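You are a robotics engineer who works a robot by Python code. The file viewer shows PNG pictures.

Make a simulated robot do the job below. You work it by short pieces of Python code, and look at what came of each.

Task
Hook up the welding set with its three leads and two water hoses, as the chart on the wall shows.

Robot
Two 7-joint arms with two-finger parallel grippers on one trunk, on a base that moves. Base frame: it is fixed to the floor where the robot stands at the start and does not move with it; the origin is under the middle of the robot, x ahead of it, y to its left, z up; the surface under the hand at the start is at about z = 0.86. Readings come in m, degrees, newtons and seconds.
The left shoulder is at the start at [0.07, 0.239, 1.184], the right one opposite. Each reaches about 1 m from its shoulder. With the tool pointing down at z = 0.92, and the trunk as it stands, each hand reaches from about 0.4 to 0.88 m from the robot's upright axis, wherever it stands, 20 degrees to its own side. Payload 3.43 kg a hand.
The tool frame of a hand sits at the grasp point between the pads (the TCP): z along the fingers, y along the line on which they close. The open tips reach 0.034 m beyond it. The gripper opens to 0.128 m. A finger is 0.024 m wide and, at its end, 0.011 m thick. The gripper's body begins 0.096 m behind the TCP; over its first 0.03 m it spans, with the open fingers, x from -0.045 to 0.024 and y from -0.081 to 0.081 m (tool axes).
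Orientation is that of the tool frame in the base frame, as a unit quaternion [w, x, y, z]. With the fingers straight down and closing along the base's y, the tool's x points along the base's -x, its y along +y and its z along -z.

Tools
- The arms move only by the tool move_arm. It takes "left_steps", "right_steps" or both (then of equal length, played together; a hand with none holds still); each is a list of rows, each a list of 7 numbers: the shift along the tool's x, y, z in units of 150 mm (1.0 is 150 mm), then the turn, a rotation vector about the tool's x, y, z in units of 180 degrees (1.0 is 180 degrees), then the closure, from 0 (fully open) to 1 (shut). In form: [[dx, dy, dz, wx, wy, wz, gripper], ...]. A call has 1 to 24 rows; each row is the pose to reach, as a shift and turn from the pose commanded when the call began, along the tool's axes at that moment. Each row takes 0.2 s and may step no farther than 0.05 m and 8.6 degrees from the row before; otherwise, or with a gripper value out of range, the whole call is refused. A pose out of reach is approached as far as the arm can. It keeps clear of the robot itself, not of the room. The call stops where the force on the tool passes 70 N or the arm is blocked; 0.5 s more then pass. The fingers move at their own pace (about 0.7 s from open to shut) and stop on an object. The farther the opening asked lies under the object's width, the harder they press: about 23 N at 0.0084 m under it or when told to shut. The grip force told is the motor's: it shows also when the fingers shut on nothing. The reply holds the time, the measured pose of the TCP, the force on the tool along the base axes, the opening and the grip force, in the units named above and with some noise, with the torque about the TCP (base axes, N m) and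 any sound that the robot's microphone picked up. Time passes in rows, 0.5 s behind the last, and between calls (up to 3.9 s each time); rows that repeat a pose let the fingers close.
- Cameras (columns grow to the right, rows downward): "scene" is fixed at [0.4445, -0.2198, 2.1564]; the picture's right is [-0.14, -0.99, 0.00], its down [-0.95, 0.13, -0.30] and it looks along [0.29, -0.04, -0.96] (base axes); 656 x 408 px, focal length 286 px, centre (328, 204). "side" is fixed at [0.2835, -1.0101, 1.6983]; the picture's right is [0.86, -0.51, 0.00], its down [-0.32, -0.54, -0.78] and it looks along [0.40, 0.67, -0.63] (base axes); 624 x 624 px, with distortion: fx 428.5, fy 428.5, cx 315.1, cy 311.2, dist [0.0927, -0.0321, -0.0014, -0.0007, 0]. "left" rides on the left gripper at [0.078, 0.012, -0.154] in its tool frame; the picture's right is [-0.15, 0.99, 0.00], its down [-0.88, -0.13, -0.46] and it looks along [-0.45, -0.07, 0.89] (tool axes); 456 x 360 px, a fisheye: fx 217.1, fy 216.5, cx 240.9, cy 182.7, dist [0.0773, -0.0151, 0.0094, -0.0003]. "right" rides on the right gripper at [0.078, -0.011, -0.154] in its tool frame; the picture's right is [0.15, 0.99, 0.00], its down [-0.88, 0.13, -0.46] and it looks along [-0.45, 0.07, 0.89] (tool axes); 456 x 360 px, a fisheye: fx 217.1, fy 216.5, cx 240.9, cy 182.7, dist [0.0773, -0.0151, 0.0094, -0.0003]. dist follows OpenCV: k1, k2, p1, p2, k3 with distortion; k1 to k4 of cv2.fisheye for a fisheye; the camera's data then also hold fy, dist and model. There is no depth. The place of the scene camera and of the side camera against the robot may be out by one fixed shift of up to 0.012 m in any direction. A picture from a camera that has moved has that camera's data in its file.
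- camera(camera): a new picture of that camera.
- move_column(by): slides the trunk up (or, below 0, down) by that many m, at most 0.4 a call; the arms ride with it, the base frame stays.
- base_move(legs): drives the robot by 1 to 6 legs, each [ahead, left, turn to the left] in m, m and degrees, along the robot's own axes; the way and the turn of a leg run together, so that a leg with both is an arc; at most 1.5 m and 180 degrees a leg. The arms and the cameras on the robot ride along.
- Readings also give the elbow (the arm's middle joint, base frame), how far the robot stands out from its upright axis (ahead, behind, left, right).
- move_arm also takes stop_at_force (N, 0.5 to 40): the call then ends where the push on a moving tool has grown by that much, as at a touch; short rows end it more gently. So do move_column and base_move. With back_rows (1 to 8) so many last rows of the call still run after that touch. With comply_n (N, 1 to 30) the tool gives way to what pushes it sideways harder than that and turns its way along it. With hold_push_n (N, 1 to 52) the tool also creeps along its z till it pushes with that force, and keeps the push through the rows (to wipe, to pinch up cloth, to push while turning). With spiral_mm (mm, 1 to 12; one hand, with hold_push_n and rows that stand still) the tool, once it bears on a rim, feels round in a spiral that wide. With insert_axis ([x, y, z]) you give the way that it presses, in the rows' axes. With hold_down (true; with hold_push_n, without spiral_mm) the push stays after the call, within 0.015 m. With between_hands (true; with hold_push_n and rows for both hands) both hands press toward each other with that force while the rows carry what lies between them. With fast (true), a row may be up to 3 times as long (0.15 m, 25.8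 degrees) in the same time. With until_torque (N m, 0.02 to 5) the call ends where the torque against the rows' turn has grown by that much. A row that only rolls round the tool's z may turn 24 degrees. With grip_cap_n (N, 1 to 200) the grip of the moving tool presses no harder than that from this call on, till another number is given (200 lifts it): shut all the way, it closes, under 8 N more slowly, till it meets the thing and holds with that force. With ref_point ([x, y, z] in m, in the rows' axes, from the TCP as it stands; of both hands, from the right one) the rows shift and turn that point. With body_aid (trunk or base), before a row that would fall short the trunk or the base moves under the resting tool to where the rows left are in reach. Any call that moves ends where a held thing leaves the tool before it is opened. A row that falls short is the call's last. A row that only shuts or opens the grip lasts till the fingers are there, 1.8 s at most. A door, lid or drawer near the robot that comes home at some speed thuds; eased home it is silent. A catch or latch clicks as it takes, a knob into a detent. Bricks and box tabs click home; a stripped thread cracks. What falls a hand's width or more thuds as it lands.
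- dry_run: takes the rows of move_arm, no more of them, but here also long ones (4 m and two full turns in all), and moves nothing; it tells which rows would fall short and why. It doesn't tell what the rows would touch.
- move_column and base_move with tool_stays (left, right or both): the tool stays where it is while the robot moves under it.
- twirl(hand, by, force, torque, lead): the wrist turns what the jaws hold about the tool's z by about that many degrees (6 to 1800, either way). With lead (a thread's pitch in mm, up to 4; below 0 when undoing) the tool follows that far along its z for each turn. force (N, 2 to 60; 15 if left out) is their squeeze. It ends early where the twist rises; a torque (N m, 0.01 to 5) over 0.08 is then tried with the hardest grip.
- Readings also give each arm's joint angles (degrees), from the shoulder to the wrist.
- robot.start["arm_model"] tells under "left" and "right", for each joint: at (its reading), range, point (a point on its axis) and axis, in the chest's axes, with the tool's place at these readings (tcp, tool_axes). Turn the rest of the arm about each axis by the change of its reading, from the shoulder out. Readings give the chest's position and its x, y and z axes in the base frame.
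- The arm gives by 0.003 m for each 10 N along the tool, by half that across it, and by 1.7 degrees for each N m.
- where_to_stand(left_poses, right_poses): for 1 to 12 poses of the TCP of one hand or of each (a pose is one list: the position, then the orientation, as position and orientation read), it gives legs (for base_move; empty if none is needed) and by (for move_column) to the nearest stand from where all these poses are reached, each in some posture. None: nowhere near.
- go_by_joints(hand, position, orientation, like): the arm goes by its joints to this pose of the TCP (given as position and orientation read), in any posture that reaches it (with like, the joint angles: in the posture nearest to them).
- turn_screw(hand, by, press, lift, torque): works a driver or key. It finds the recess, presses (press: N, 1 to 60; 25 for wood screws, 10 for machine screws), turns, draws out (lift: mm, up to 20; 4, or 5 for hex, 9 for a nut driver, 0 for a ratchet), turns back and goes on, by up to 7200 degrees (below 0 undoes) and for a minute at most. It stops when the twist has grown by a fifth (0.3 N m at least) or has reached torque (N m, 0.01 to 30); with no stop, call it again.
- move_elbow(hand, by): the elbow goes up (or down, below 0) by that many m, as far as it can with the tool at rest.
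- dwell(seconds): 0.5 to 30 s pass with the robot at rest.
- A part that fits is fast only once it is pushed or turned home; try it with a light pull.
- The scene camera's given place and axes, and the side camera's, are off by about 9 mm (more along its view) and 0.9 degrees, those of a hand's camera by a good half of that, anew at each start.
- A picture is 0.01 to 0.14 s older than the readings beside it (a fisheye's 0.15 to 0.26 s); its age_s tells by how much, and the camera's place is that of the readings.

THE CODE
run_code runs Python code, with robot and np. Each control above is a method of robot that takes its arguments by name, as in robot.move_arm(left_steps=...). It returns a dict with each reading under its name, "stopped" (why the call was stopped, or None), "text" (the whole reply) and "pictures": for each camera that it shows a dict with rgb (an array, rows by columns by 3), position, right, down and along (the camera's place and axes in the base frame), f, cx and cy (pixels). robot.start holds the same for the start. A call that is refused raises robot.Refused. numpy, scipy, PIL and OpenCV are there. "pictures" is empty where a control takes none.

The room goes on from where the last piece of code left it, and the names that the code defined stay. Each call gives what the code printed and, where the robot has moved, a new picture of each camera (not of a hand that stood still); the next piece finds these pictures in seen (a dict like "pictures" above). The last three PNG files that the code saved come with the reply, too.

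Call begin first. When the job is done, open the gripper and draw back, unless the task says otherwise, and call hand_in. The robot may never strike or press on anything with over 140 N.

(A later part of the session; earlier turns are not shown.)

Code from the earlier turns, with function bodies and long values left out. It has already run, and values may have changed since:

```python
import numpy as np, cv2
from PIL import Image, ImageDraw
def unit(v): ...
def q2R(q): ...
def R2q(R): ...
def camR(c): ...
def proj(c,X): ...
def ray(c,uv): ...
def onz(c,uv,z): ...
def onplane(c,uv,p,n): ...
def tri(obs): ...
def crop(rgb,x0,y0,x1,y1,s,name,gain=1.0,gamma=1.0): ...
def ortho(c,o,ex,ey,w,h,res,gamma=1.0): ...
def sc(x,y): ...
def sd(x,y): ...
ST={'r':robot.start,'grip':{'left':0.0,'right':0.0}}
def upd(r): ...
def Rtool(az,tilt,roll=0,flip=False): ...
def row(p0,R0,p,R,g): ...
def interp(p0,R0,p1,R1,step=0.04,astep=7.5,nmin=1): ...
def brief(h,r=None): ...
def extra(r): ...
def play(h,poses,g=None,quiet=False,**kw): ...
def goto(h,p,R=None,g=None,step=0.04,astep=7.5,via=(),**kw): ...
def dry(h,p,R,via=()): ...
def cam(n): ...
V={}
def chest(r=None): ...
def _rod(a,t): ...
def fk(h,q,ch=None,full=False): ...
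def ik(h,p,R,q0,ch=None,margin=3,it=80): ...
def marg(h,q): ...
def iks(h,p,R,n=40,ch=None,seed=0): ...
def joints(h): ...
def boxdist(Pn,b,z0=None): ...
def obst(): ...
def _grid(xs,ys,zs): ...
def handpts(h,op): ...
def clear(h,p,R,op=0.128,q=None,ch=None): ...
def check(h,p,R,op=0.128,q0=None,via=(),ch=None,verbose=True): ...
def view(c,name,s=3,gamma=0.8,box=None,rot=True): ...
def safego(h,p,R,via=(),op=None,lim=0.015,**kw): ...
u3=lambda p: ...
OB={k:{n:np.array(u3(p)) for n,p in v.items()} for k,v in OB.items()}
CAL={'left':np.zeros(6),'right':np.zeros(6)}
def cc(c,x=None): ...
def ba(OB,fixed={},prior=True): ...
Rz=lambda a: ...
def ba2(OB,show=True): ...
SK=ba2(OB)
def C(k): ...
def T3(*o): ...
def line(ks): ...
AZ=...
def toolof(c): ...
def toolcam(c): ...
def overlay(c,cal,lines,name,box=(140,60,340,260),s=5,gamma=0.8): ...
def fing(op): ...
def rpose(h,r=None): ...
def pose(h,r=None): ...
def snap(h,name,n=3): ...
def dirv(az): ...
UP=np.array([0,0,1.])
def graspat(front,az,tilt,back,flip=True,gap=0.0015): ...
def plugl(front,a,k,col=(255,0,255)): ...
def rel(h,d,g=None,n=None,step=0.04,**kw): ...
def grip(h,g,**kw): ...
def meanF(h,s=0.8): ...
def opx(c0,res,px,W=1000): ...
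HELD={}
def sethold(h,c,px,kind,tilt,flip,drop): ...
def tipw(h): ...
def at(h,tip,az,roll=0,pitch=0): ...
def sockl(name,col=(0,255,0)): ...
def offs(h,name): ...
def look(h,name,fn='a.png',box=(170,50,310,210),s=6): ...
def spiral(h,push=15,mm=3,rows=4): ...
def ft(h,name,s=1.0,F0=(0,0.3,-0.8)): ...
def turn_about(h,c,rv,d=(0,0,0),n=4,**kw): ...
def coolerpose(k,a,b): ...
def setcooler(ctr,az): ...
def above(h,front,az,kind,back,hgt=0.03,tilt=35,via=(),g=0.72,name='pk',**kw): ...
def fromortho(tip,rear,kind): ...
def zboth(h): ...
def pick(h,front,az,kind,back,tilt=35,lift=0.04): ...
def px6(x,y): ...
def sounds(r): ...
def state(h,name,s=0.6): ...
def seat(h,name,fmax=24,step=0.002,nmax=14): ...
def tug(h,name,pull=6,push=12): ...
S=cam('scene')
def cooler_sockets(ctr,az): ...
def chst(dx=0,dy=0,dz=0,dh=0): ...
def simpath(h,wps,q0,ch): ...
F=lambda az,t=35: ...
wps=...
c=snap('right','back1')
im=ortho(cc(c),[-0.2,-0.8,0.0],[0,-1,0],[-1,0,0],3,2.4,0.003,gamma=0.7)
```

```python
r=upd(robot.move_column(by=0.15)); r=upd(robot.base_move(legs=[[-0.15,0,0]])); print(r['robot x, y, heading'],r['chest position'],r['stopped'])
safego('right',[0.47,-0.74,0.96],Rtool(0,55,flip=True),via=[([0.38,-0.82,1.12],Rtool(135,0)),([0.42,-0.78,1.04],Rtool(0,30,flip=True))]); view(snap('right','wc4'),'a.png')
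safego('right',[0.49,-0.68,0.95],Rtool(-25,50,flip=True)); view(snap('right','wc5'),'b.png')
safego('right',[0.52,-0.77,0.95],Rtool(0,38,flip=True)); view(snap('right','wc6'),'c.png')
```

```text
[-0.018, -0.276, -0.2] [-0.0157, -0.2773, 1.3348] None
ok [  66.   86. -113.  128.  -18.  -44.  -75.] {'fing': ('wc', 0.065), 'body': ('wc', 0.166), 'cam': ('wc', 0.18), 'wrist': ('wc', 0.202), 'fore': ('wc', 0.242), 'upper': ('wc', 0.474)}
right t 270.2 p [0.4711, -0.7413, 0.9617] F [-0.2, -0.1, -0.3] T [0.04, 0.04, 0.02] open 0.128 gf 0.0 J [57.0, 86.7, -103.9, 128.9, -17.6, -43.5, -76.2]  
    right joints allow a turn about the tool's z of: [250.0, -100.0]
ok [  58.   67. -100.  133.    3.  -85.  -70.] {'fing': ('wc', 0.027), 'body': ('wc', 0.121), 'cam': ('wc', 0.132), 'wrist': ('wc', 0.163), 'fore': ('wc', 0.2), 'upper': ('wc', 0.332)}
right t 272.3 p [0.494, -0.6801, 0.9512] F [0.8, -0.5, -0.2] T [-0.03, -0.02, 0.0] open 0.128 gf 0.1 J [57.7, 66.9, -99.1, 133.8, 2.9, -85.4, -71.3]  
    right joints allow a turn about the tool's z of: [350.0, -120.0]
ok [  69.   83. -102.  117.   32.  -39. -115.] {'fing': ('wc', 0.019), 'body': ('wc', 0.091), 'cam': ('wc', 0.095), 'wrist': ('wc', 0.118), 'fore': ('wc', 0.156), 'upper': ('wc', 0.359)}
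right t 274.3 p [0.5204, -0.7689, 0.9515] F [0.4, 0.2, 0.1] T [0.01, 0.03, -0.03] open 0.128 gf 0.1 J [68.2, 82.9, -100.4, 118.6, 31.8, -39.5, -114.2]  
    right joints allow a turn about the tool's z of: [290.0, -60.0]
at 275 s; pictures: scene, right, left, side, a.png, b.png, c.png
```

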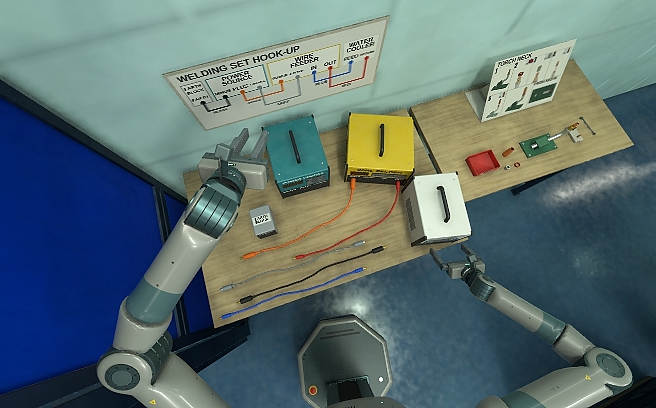

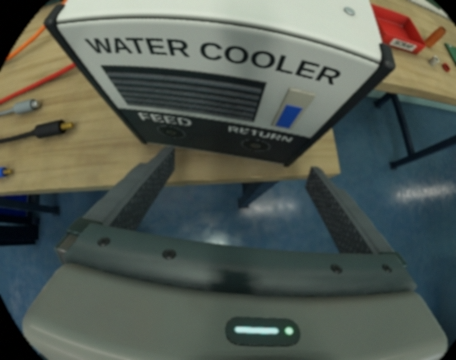

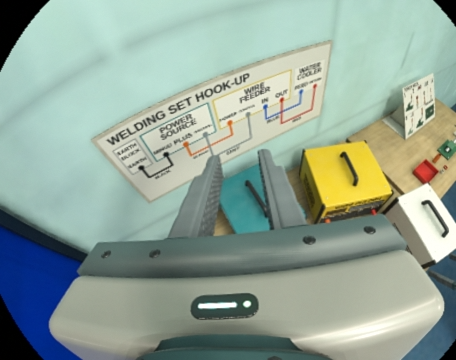

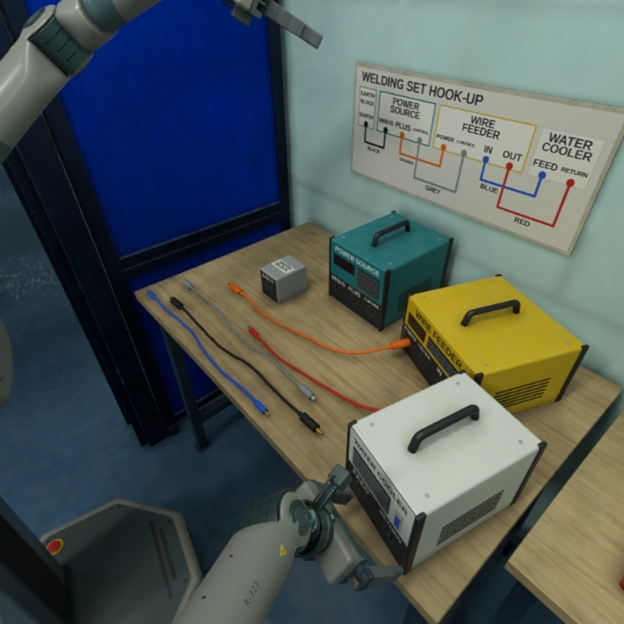

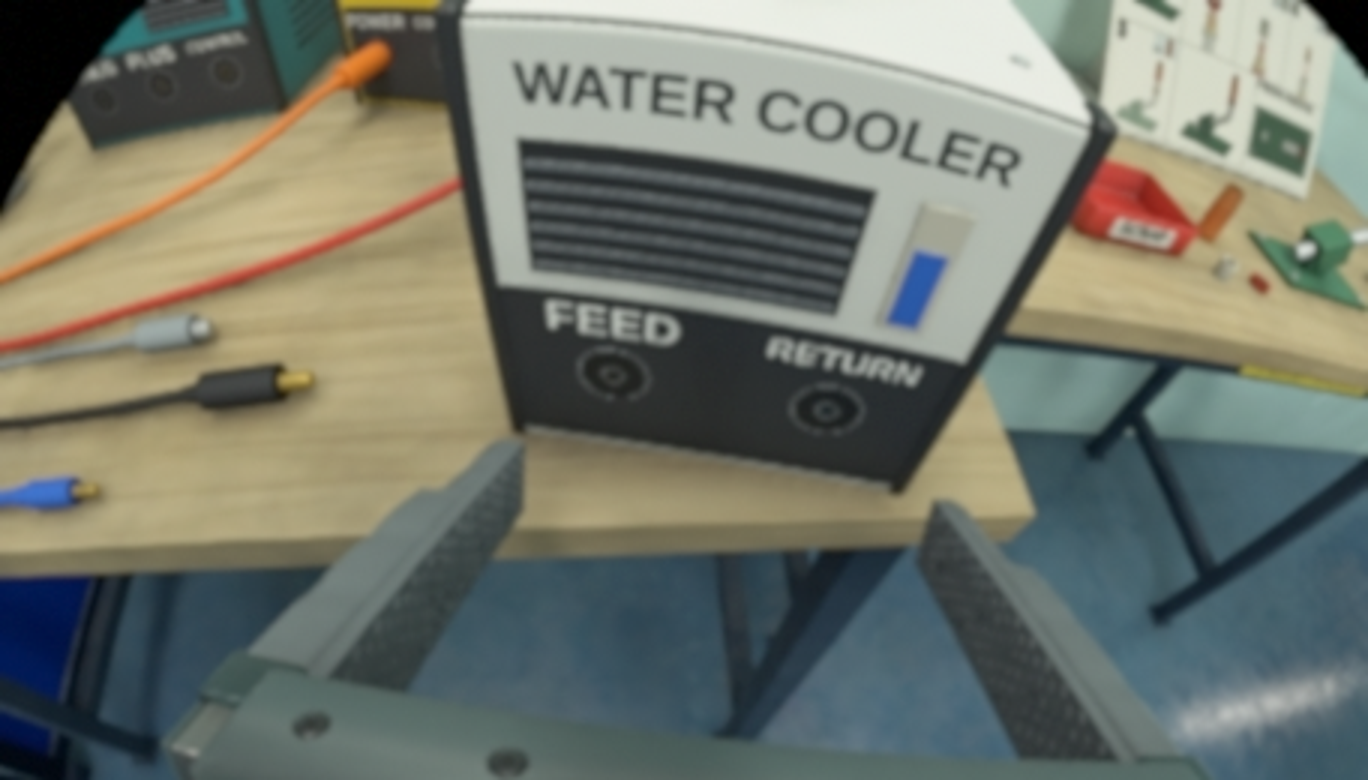

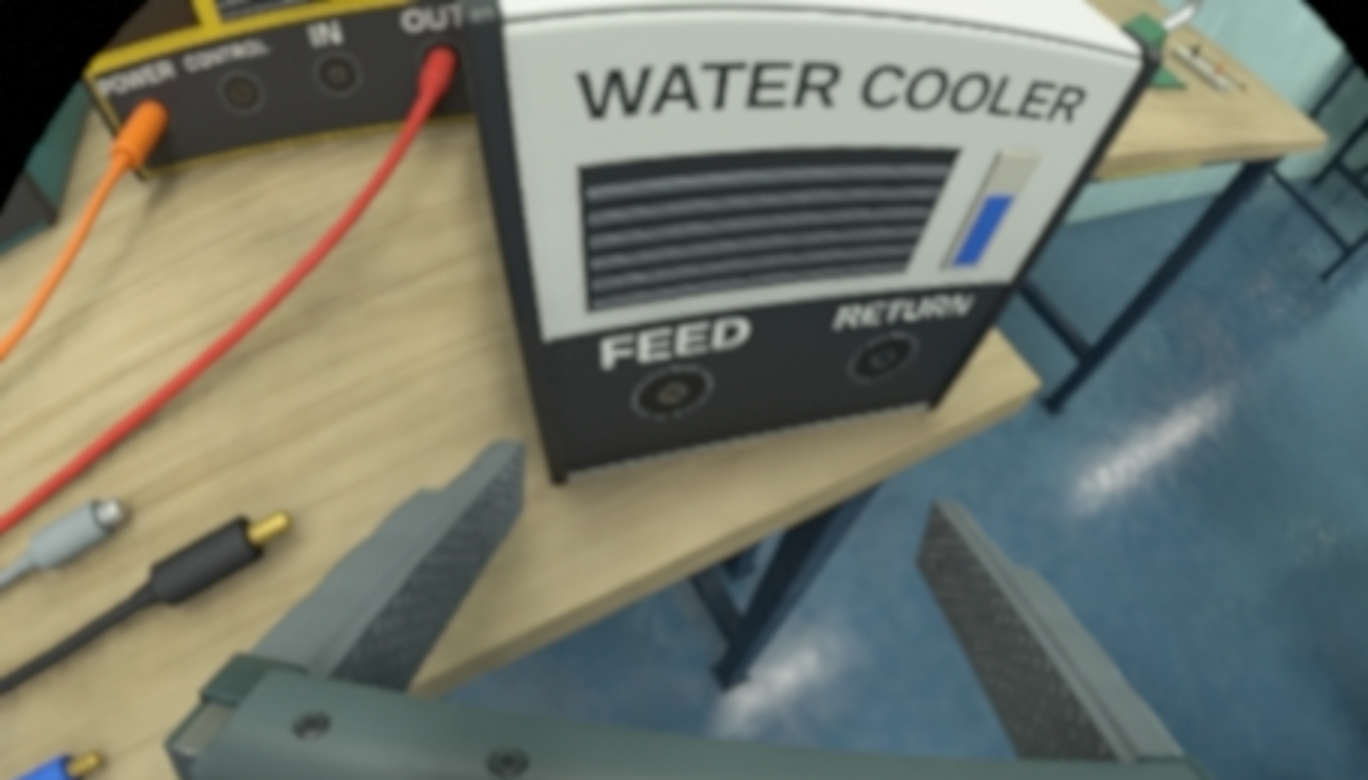

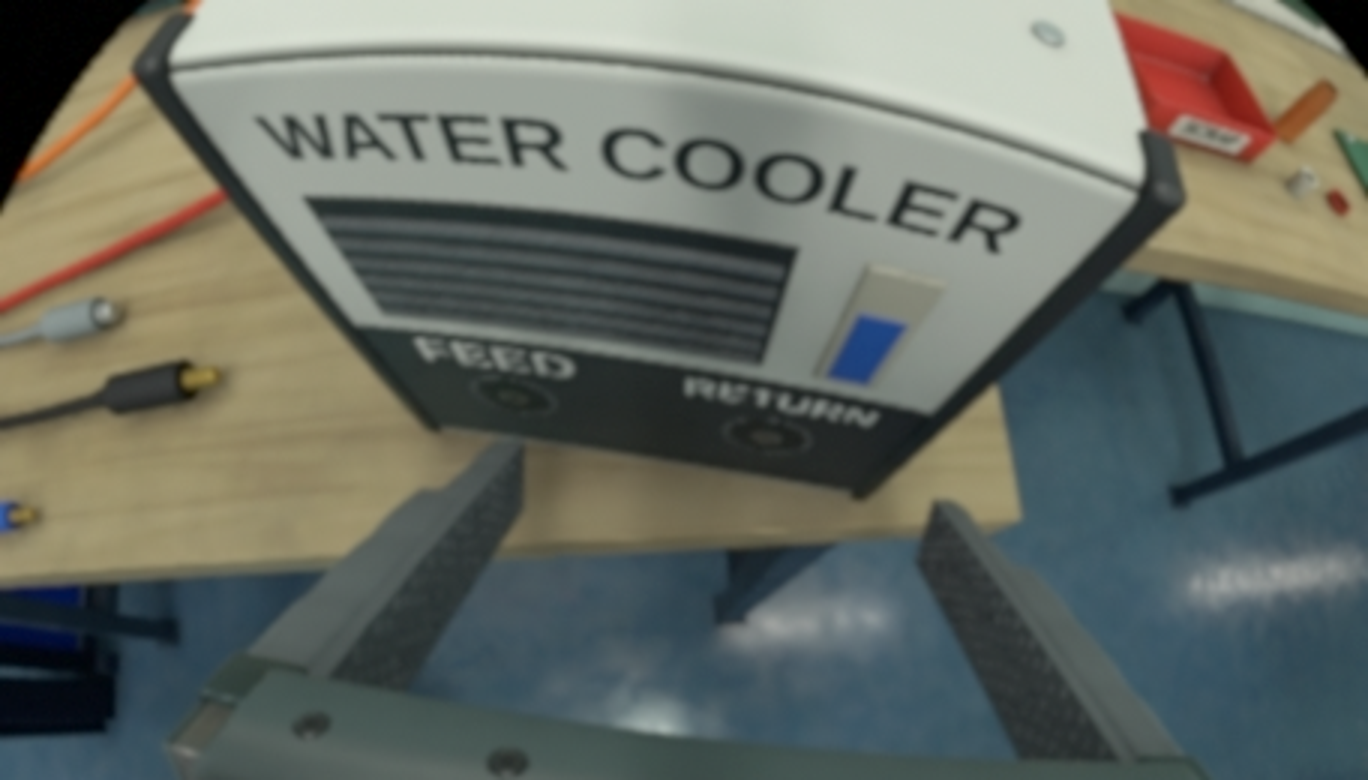

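```python
f_=T3(('wc4',(613,374)),('wc5',(672,392)),('wc6',(514,396))); r_=T3(('wc4',(826,410)),('wc5',(882,358)),('wc6',(766,436)))
print(SK['FEED'],SK['RETURN']); print(proj(C('wc5'),[SK['wC'],SK['IN']])*3+1,proj(C('wc4'),[SK['MINUS'],SK['PLUS'],SK['pC']])*3+1)
for k,a,b in(('wc4',(613,374),(826,410)),('wc5',(672,392),(882,358)),('wc6',(514,396),(766,436))): print(onz(C(k),u3(a),0.9125),onz(C(k),u3(b),0.9125))
front=np.array([0.6005,-0.116,0.8696])
above('right',front,95,'hose',0.0155,via=wps[5:0:-1]); print(ST['r']['right_elbow'])
```

```text
[ 0.5739 -0.6921  0.9081] [array([0.2, 0. ]), array([-0.3, -0.3]), array([-0. ,  0.4])]
[ 0.5708 -0.7827  0.9077] [array([ 0., -0.]), array([-0.3, -0.4]), array([0.1, 0.6])]
[ 0.5757 -0.6918  0.9119] [ 0.5719 -0.7814  0.9124]
[[237.4122  85.7129]
 [332.5915  67.1111]] [[102.6222  95.5568]
 [160.5029  80.8802]
 [225.0043  66.895 ]]
[ 0.5699 -0.6926  0.9125] [ 0.5664 -0.7814  0.9125]
[ 0.5703 -0.6911  0.9125] [ 0.5668 -0.7793  0.9125]
[ 0.5725 -0.6934  0.9125] [ 0.5695 -0.782   0.9125]
ok [ 63.  11. -79.  75.  85. -59. 141.] {'fing': ('table', 0.029), 'body': ('wc', 0.1), 'cam': ('wc', 0.105), 'wrist': ('wc', 0.128), 'fore': ('wc', 0.127), 'upper': ('wc', 0.117)}
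   right joints allow a turn about the tool's z of: [130.0, -210.0]
right t 284.8 p [0.6051, -0.1491, 0.9321] F [0.2, -0.4, -0.5] T [0.03, 0.01, -0.01] open 0.0361 gf 0.1 J [68.3, 12.2, -87.4, 77.0, 90.2, -53.5, 142.6]  
    right joints allow a turn about the tool's z of: [30.0, -310.0]
[0.4444, -0.5778, 1.1783]
at 285 s; pictures: scene, right, side, a.png
```

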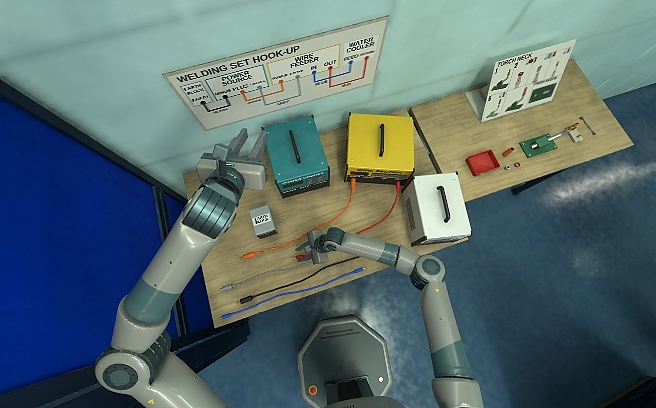

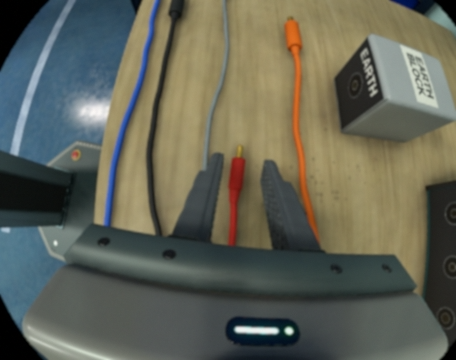

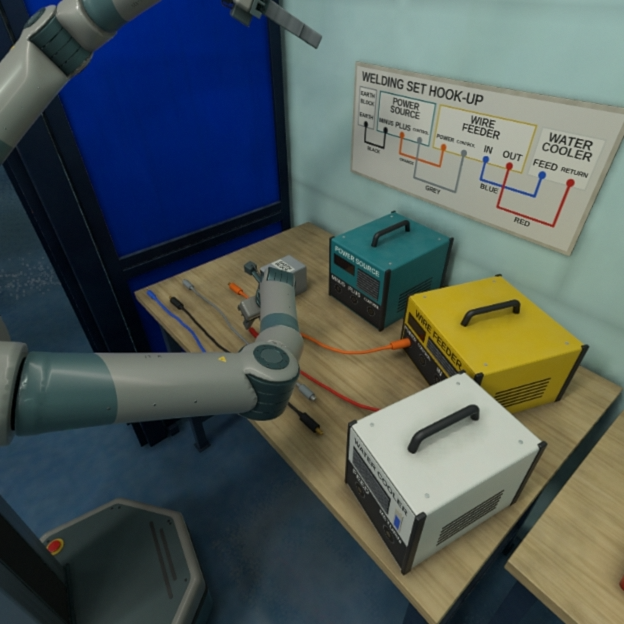

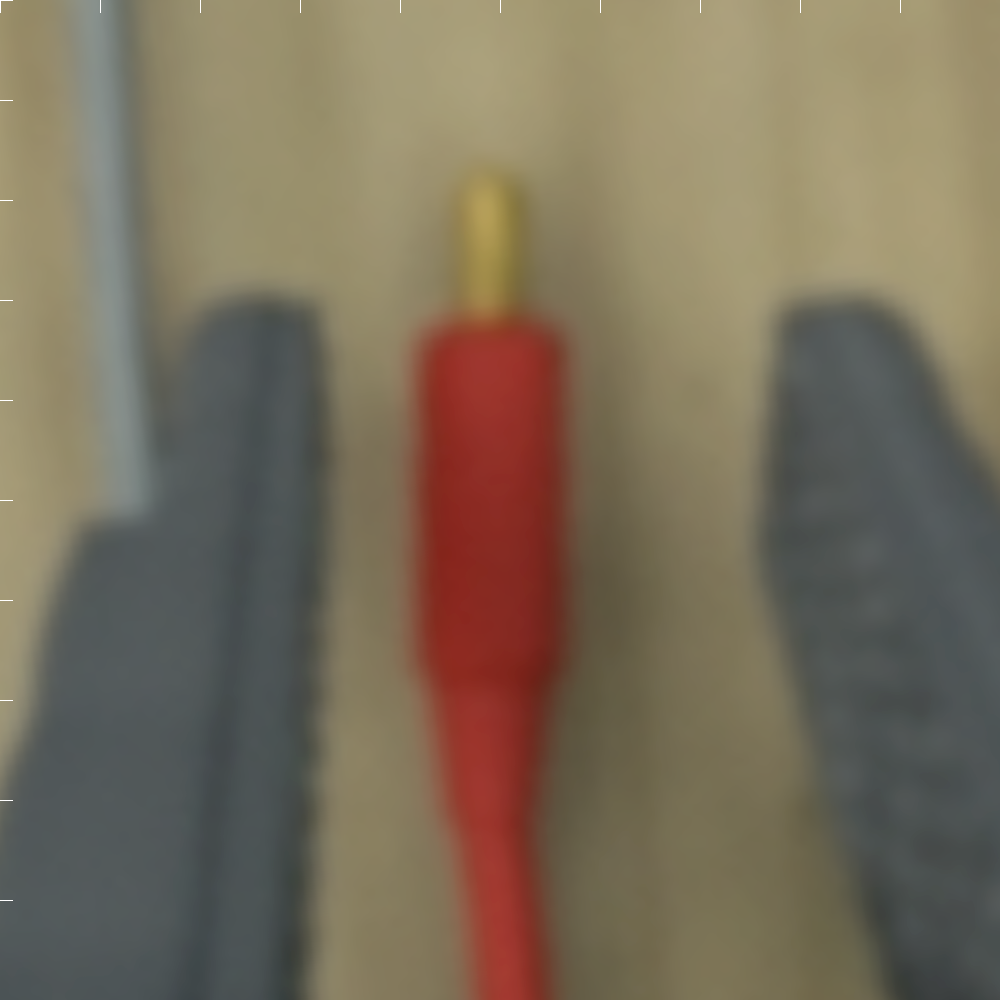

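```python
V['rp']=V['pk']
NEW={'wc4':{'FEED2':(613,374),'RETURN2':(826,410),'MINUS':(103,99),'PLUS':(162,84),'pC':(227,71)},'wc5':{'FEED2':(672,392),'RETURN2':(882,358),'wC':(243,91),'IN':(338,74)},'wc6':{'FEED2':(514,396),'RETURN2':(766,436)}}
for k,v in NEW.items(): OB[k]={n:np.array(u3(p)) for n,p in v.items()}
CAL0={k:v.copy() for k,v in CAL.items()}
X=ba2(OB,show=False)
view(V['rp'],'b.png')
```

```text
right mm [-1.5665  2.1619 -0.6552] deg [0.7182 0.0735 0.2087] sd [0.6 0.8 0.7] [0.1  0.07 0.06]
left mm [ 2.0795  2.9225 -7.6794] deg [-0.1117 -0.0781 -0.5725] sd [0.6 0.9 0.8] [0.16 0.1  0.08]
EARTH [ 0.7125 -0.0029  0.9126] [1. 1. 1.]
FEED [ 0.5678 -0.6782  0.9109] [0.9 0.6 0.9]
FEED2 [ 0.575  -0.6915  0.909 ] [1.  0.5 1.4]
IN [ 0.8927 -0.5615  0.9114] [0.9 0.7 0.8]
MINUS [ 0.8938 -0.1243  0.9113] [1.2 0.6 0.8]
OUT [ 0.8778 -0.6292  0.9112] [1.  1.2 0.9]
PLUS [ 0.9034 -0.1959  0.9115] [1.  0.4 0.7]
POWER [ 0.9232 -0.4251  0.911 ] [1.  0.5 0.8]
RETURN [ 0.5828 -0.7666  0.9114] [1.  0.7 0.9]
RETURN2 [ 0.5716 -0.7819  0.9087] [1.2 0.8 1.6]
pC [ 0.9138 -0.2675  0.9114] [1.  0.4 0.7]
wC [ 0.9084 -0.4937  0.911 ] [1.  0.6 0.8]
at 285 s; pictures: b.png
```

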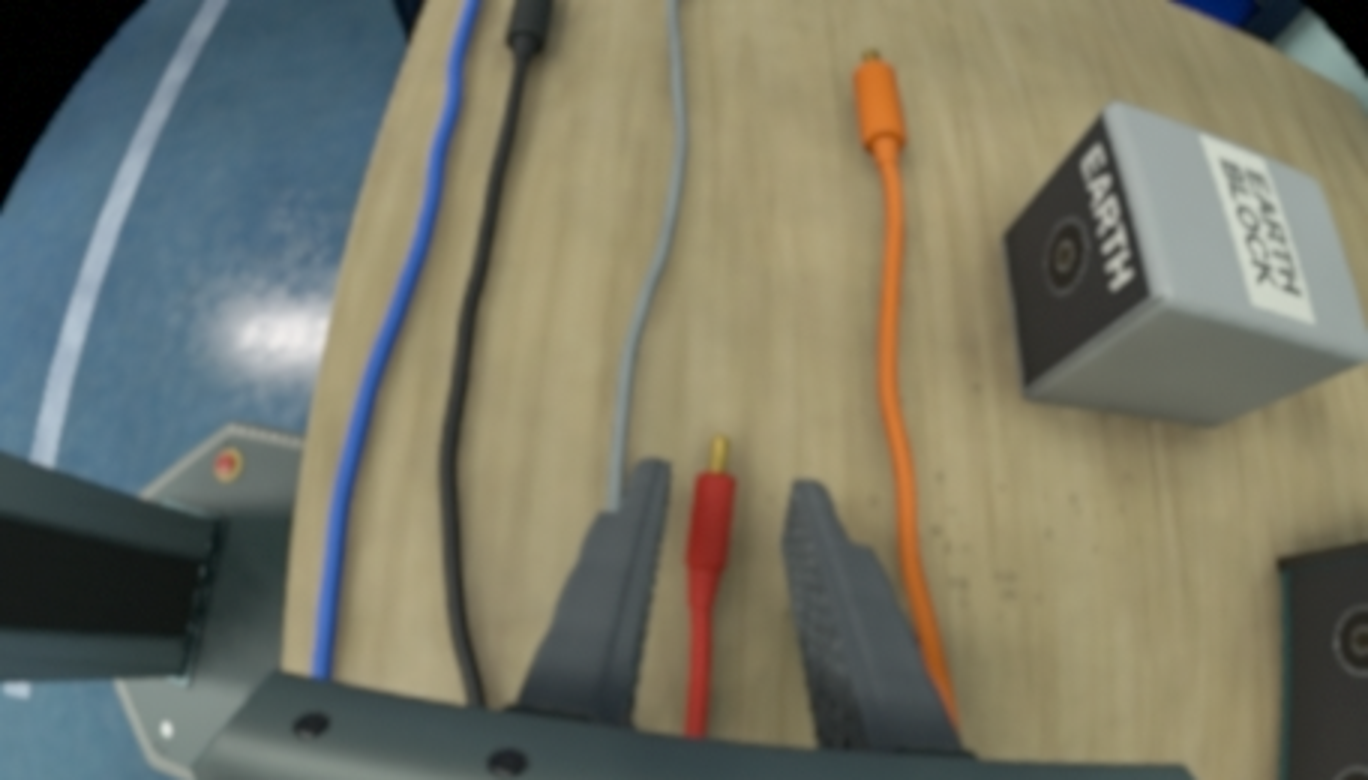

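```python
CAL['left']=CAL0['left']
for k in('EARTH','MINUS','PLUS','pC','wC','IN'): SK[k]=(SK[k]+X[k])/2
SK['FEED']=X['FEED2']*[1,1,0]+[-0.001,0,0.911]; SK['RETURN']=X['RETURN2']*[1,1,0]+[-0.001,0,0.911]
front,az=fromortho((492,174),(491,690),'hose')
grip('right',1-0.028/0.128,quiet=True)
pick('right',front,az,'hose',0.0165)
```

```text
len 0.0516 az 94.9 front [ 0.5996 -0.1148  0.8696]
right t 290.2 p [0.6015, -0.1471, 0.8944] F [-1.1, 0.4, 0.2] T [0.0, -0.03, 0.01] open 0.0281 gf 0.1 J [65.1, 11.1, -87.6, 73.9, 88.9, -51.9, 139.9] STOP stopped in row 10 (right hand): the force on the tool changed by as much as was asked; the commanded pose now lies on the row's line, as far along as the tool got
    right joints allow a turn about the tool's z of: [30.0, -310.0] | stopped in row 10 (right hand): the force on the tool changed by as much as was asked; the commanded pose now lies on the row's line, as far along as the tool got
touch z-pg -0.0026 [-0.81  0.22  1.24]
opening 0.0139 F [0.23, -0.32, -0.03] z 0.8955 0.8953 planned 0.8965
F [ 0.05 -0.18 -0.42]
drop 0.025816384331806382
at 295 s; pictures: scene, right, side, a.png
```

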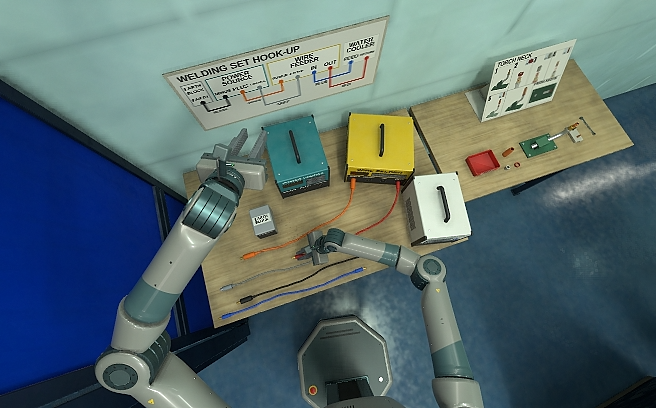

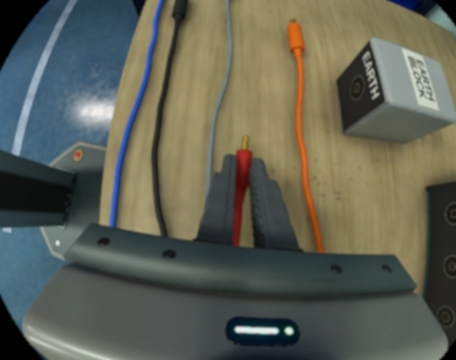

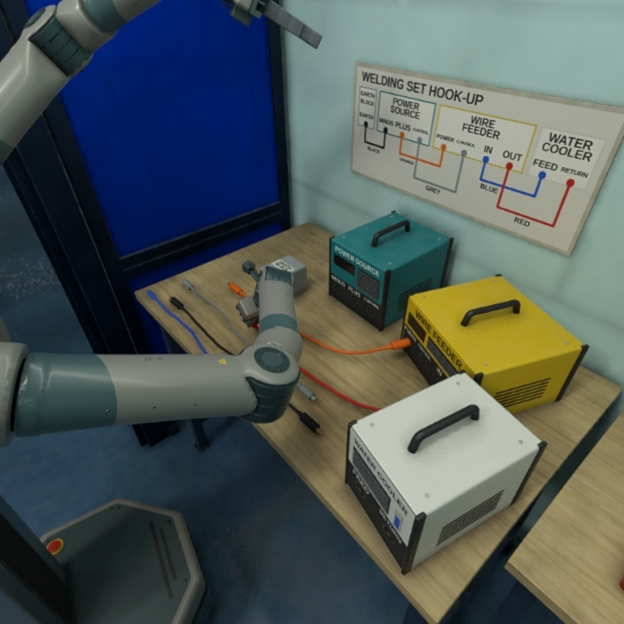

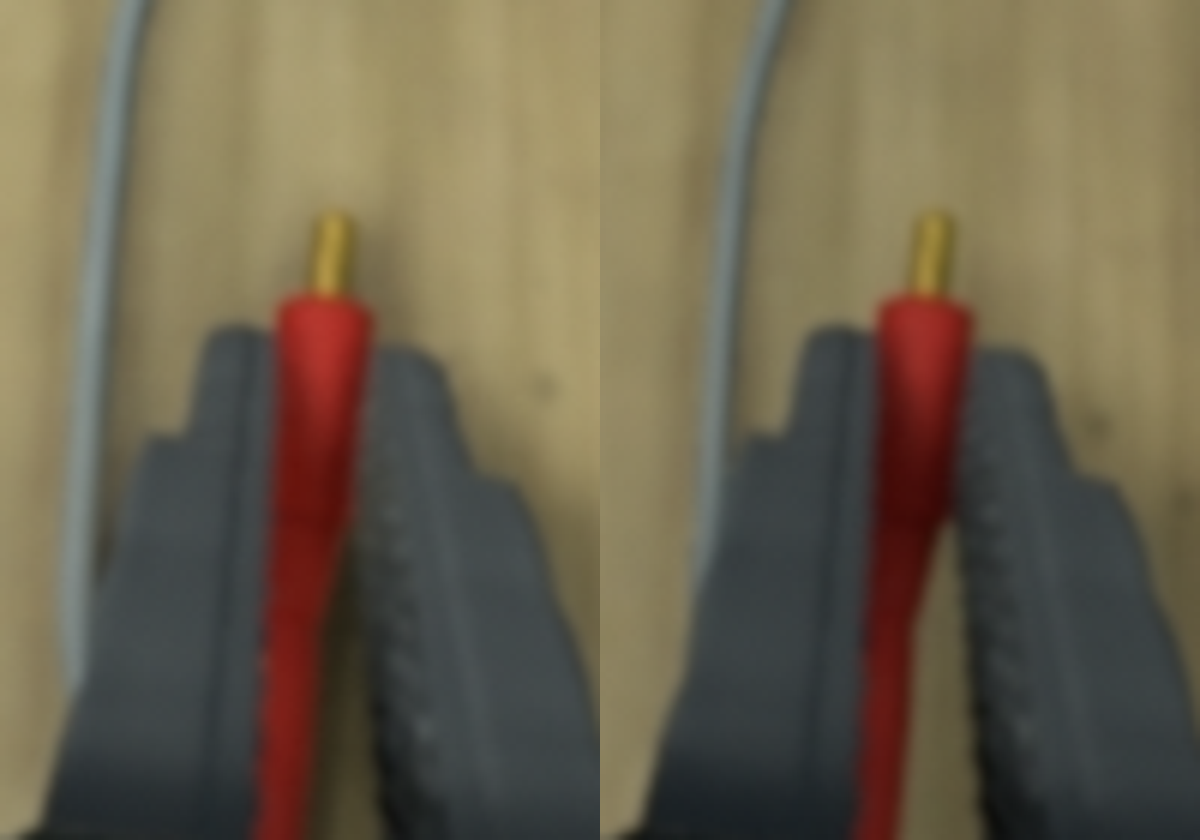

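```python
sethold('right',V['g2'],px6(935,216),'hose',35,True,0.0263)
safego('right',*wps[3],via=wps[1:3],step=0.02,astep=6,stop_at_force=5,lim=0.02)
```

```text
tip in tool [ 0.0266 -0.0017  0.0507] ahead of TCP 0.0509190112343994
ok [ 97.  40. -82. 117. 100. -99.  17.] {'fing': ('table', 0.052), 'body': ('table', 0.145), 'cam': ('eb', 0.225), 'wrist': ('table', 0.191), 'fore': ('wc', 0.137), 'upper': ('wc', 0.126)}
   right joints allow a turn about the tool's z of: [130.0, -210.0]
right t 314.2 p [0.5011, -0.4451, 1.2002] F [0.4, -0.8, -1.3] T [-0.07, -0.01, -0.05] open 0.0139 gf 23.0 J [96.8, 39.5, -81.4, 116.8, 100.4, -99.0, 18.5]  
    right joints allow a turn about the tool's z of: [160.0, -190.0]
at 314 s; pictures: scene, right, side
```

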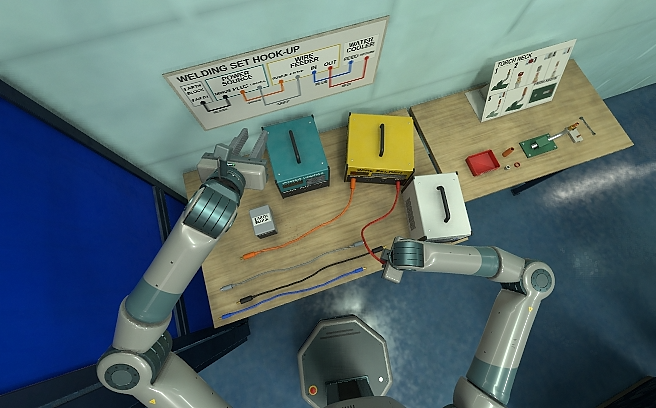

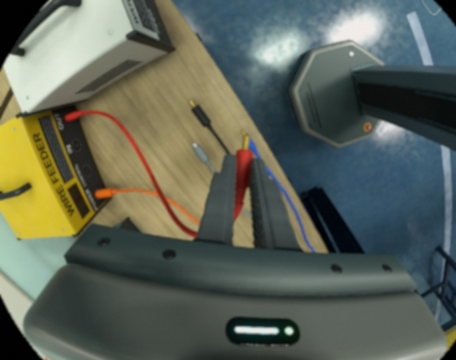

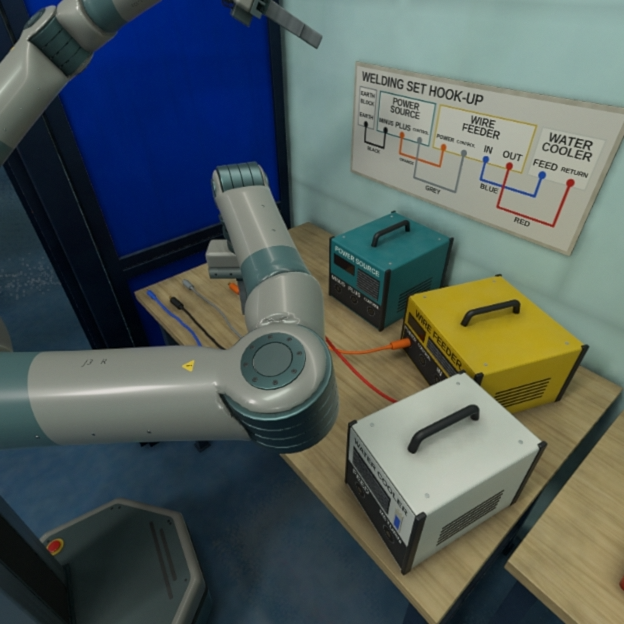

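```python
AZ['FEED']=AZ['RETURN']=-2.1
n=dirv(AZ['RETURN']); l=np.cross(UP,n)
p2,R2=at('right',SK['RETURN']-n*0.015,AZ['RETURN'])
safego('right',p2,R2,via=[([0.46,-0.61,1.08],F(285,15)),([0.485,-0.72,0.98],F(325,30))],step=0.02,astep=6,stop_at_force=6,lim=0.01)
look('right','RETURN',box=(185,85,305,205),s=7);
```

```text
ok [  76.   83. -110.  117.   35.  -39. -114.] {'fing': ('wc', 0.037), 'body': ('wc', 0.071), 'cam': ('wc', 0.091), 'wrist': ('wc', 0.123), 'fore': ('wc', 0.159), 'upper': ('wc', 0.291)}
   right joints allow a turn about the tool's z of: [280.0, -70.0]
right t 337.8 p [0.5078, -0.7814, 0.9372] F [0.6, 0.7, -0.5] T [0.11, -0.02, 0.0] open 0.0139 gf 22.1 J [74.6, 83.4, -108.6, 117.9, 33.7, -39.5, -113.7]  
    right joints allow a turn about the tool's z of: [290.0, -60.0]
mean F [0.35, 0.08, -0.32]
RETURN tip in/left/up mm [-14.1  -3.3  -1.1] yaw/pitch 0.1 0.4
at 338 s; pictures: scene, right, side, a.png
```

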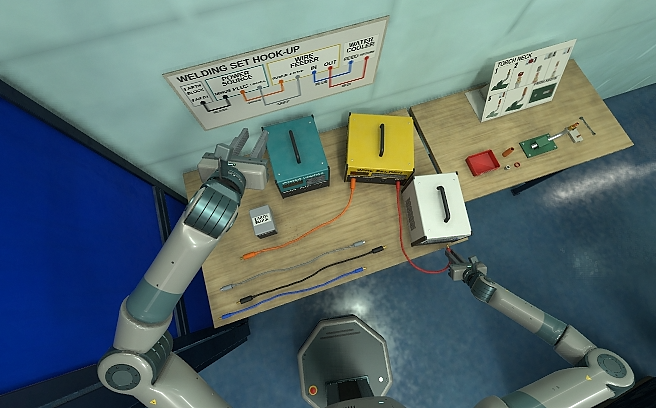

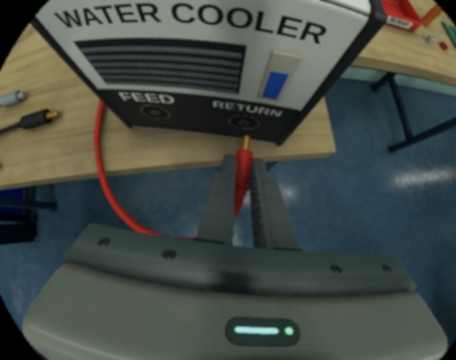

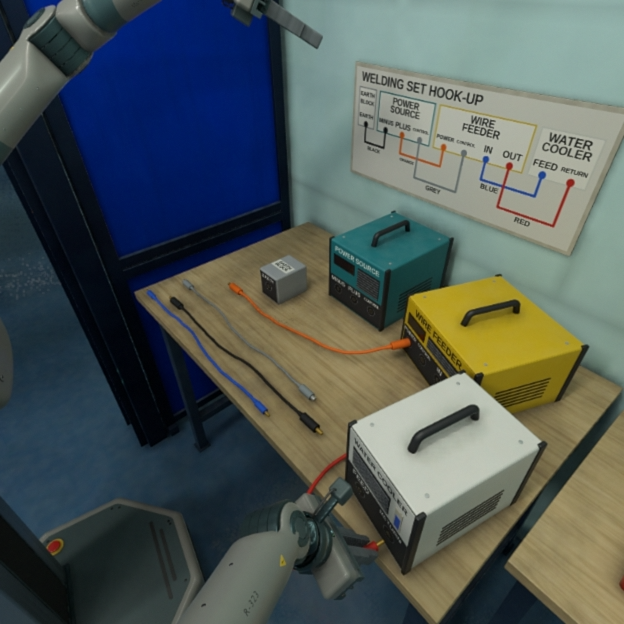

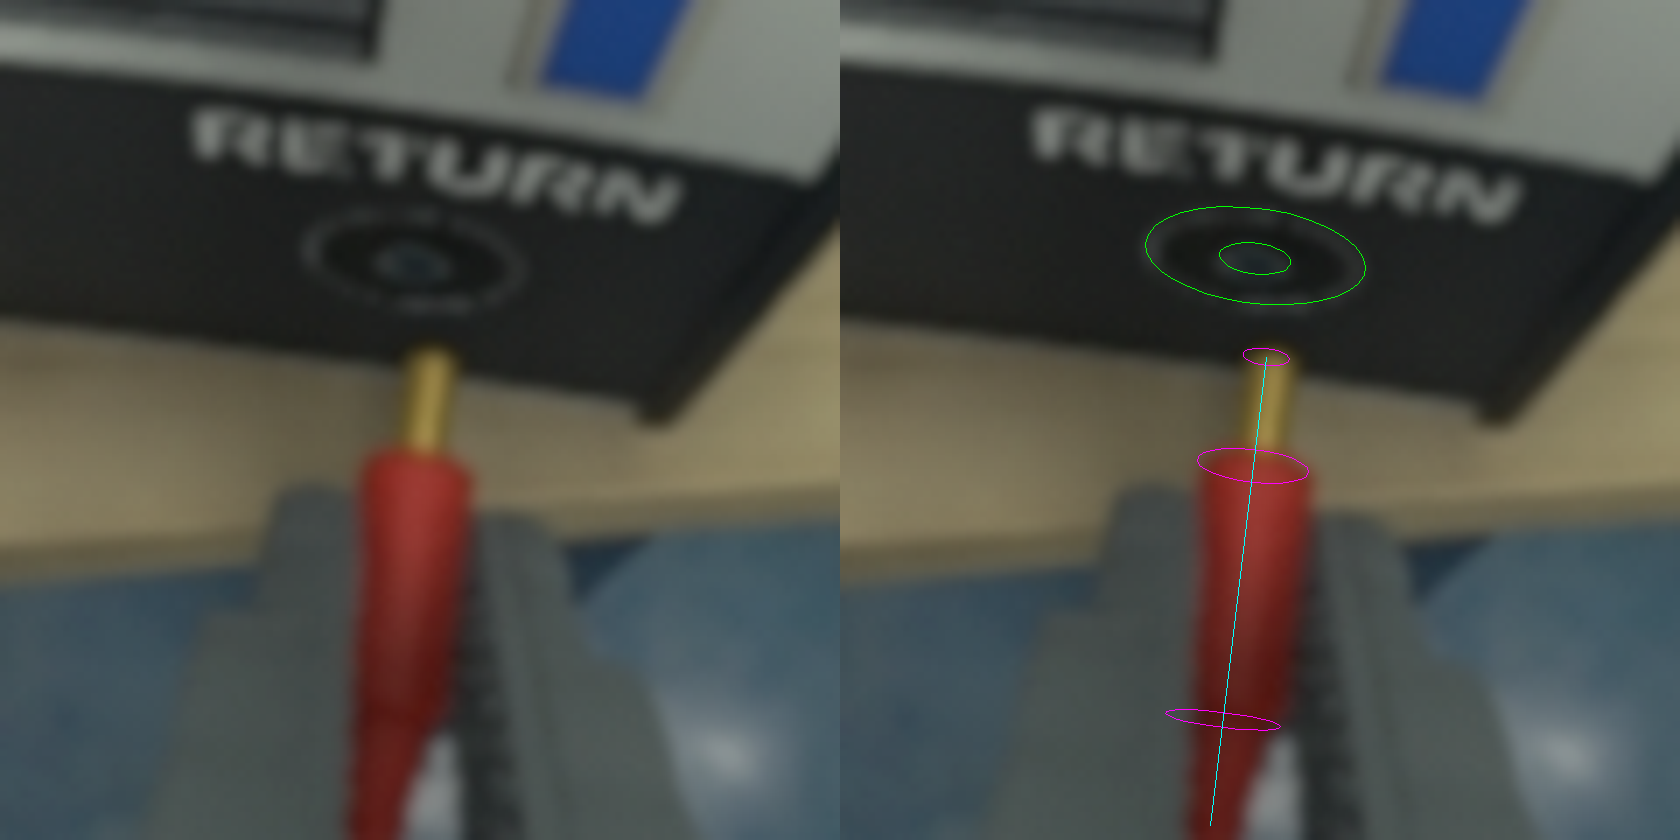

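```python
ST['F0']=np.array([0.3,0.1,-0.35])
HELD['right']['tip']=HELD['right']['tip']+np.array([0,0.0006,0])
rel('right',l*0.004+UP*0.0021+n*0.008,quiet=True,n=3); look('right','RETURN',fn='b.png',box=(185,85,305,205),s=7)
r=rel('right',n*0.014,n=14,stop_at_force=5); look('right','RETURN',box=(185,85,305,205),s=7);
```

```text
mean F [-0.38, 0.06, -0.43]
RETURN tip in/left/up mm [-7.4 -0.9  2. ] yaw/pitch -0.0 0.4
right t 343.3 p [0.5247, -0.7779, 0.9405] F [-1.5, -1.0, -0.8] T [-0.04, 0.03, -0.05] open 0.0139 gf 23.0 J [73.5, 80.8, -106.5, 115.4, 35.5, -40.3, -114.5] STOP stopped in row 14 (right hand): the force on the tool changed by as much as was asked; the commanded pose now lies on the row's line, as far along as the tool got
    right joints allow a turn about the tool's z of: [290.0, -60.0] | stopped in row 14 (right hand): the force on the tool changed by as much as was asked; the commanded pose now lies on the row's line, as far along as the tool got
mean F [-0.53, 0.13, -0.61]
RETURN tip in/left/up mm [3.9 1.4 1.7] yaw/pitch 0.2 0.2
at 344 s; pictures: scene, right, side, b.png, a.png
```

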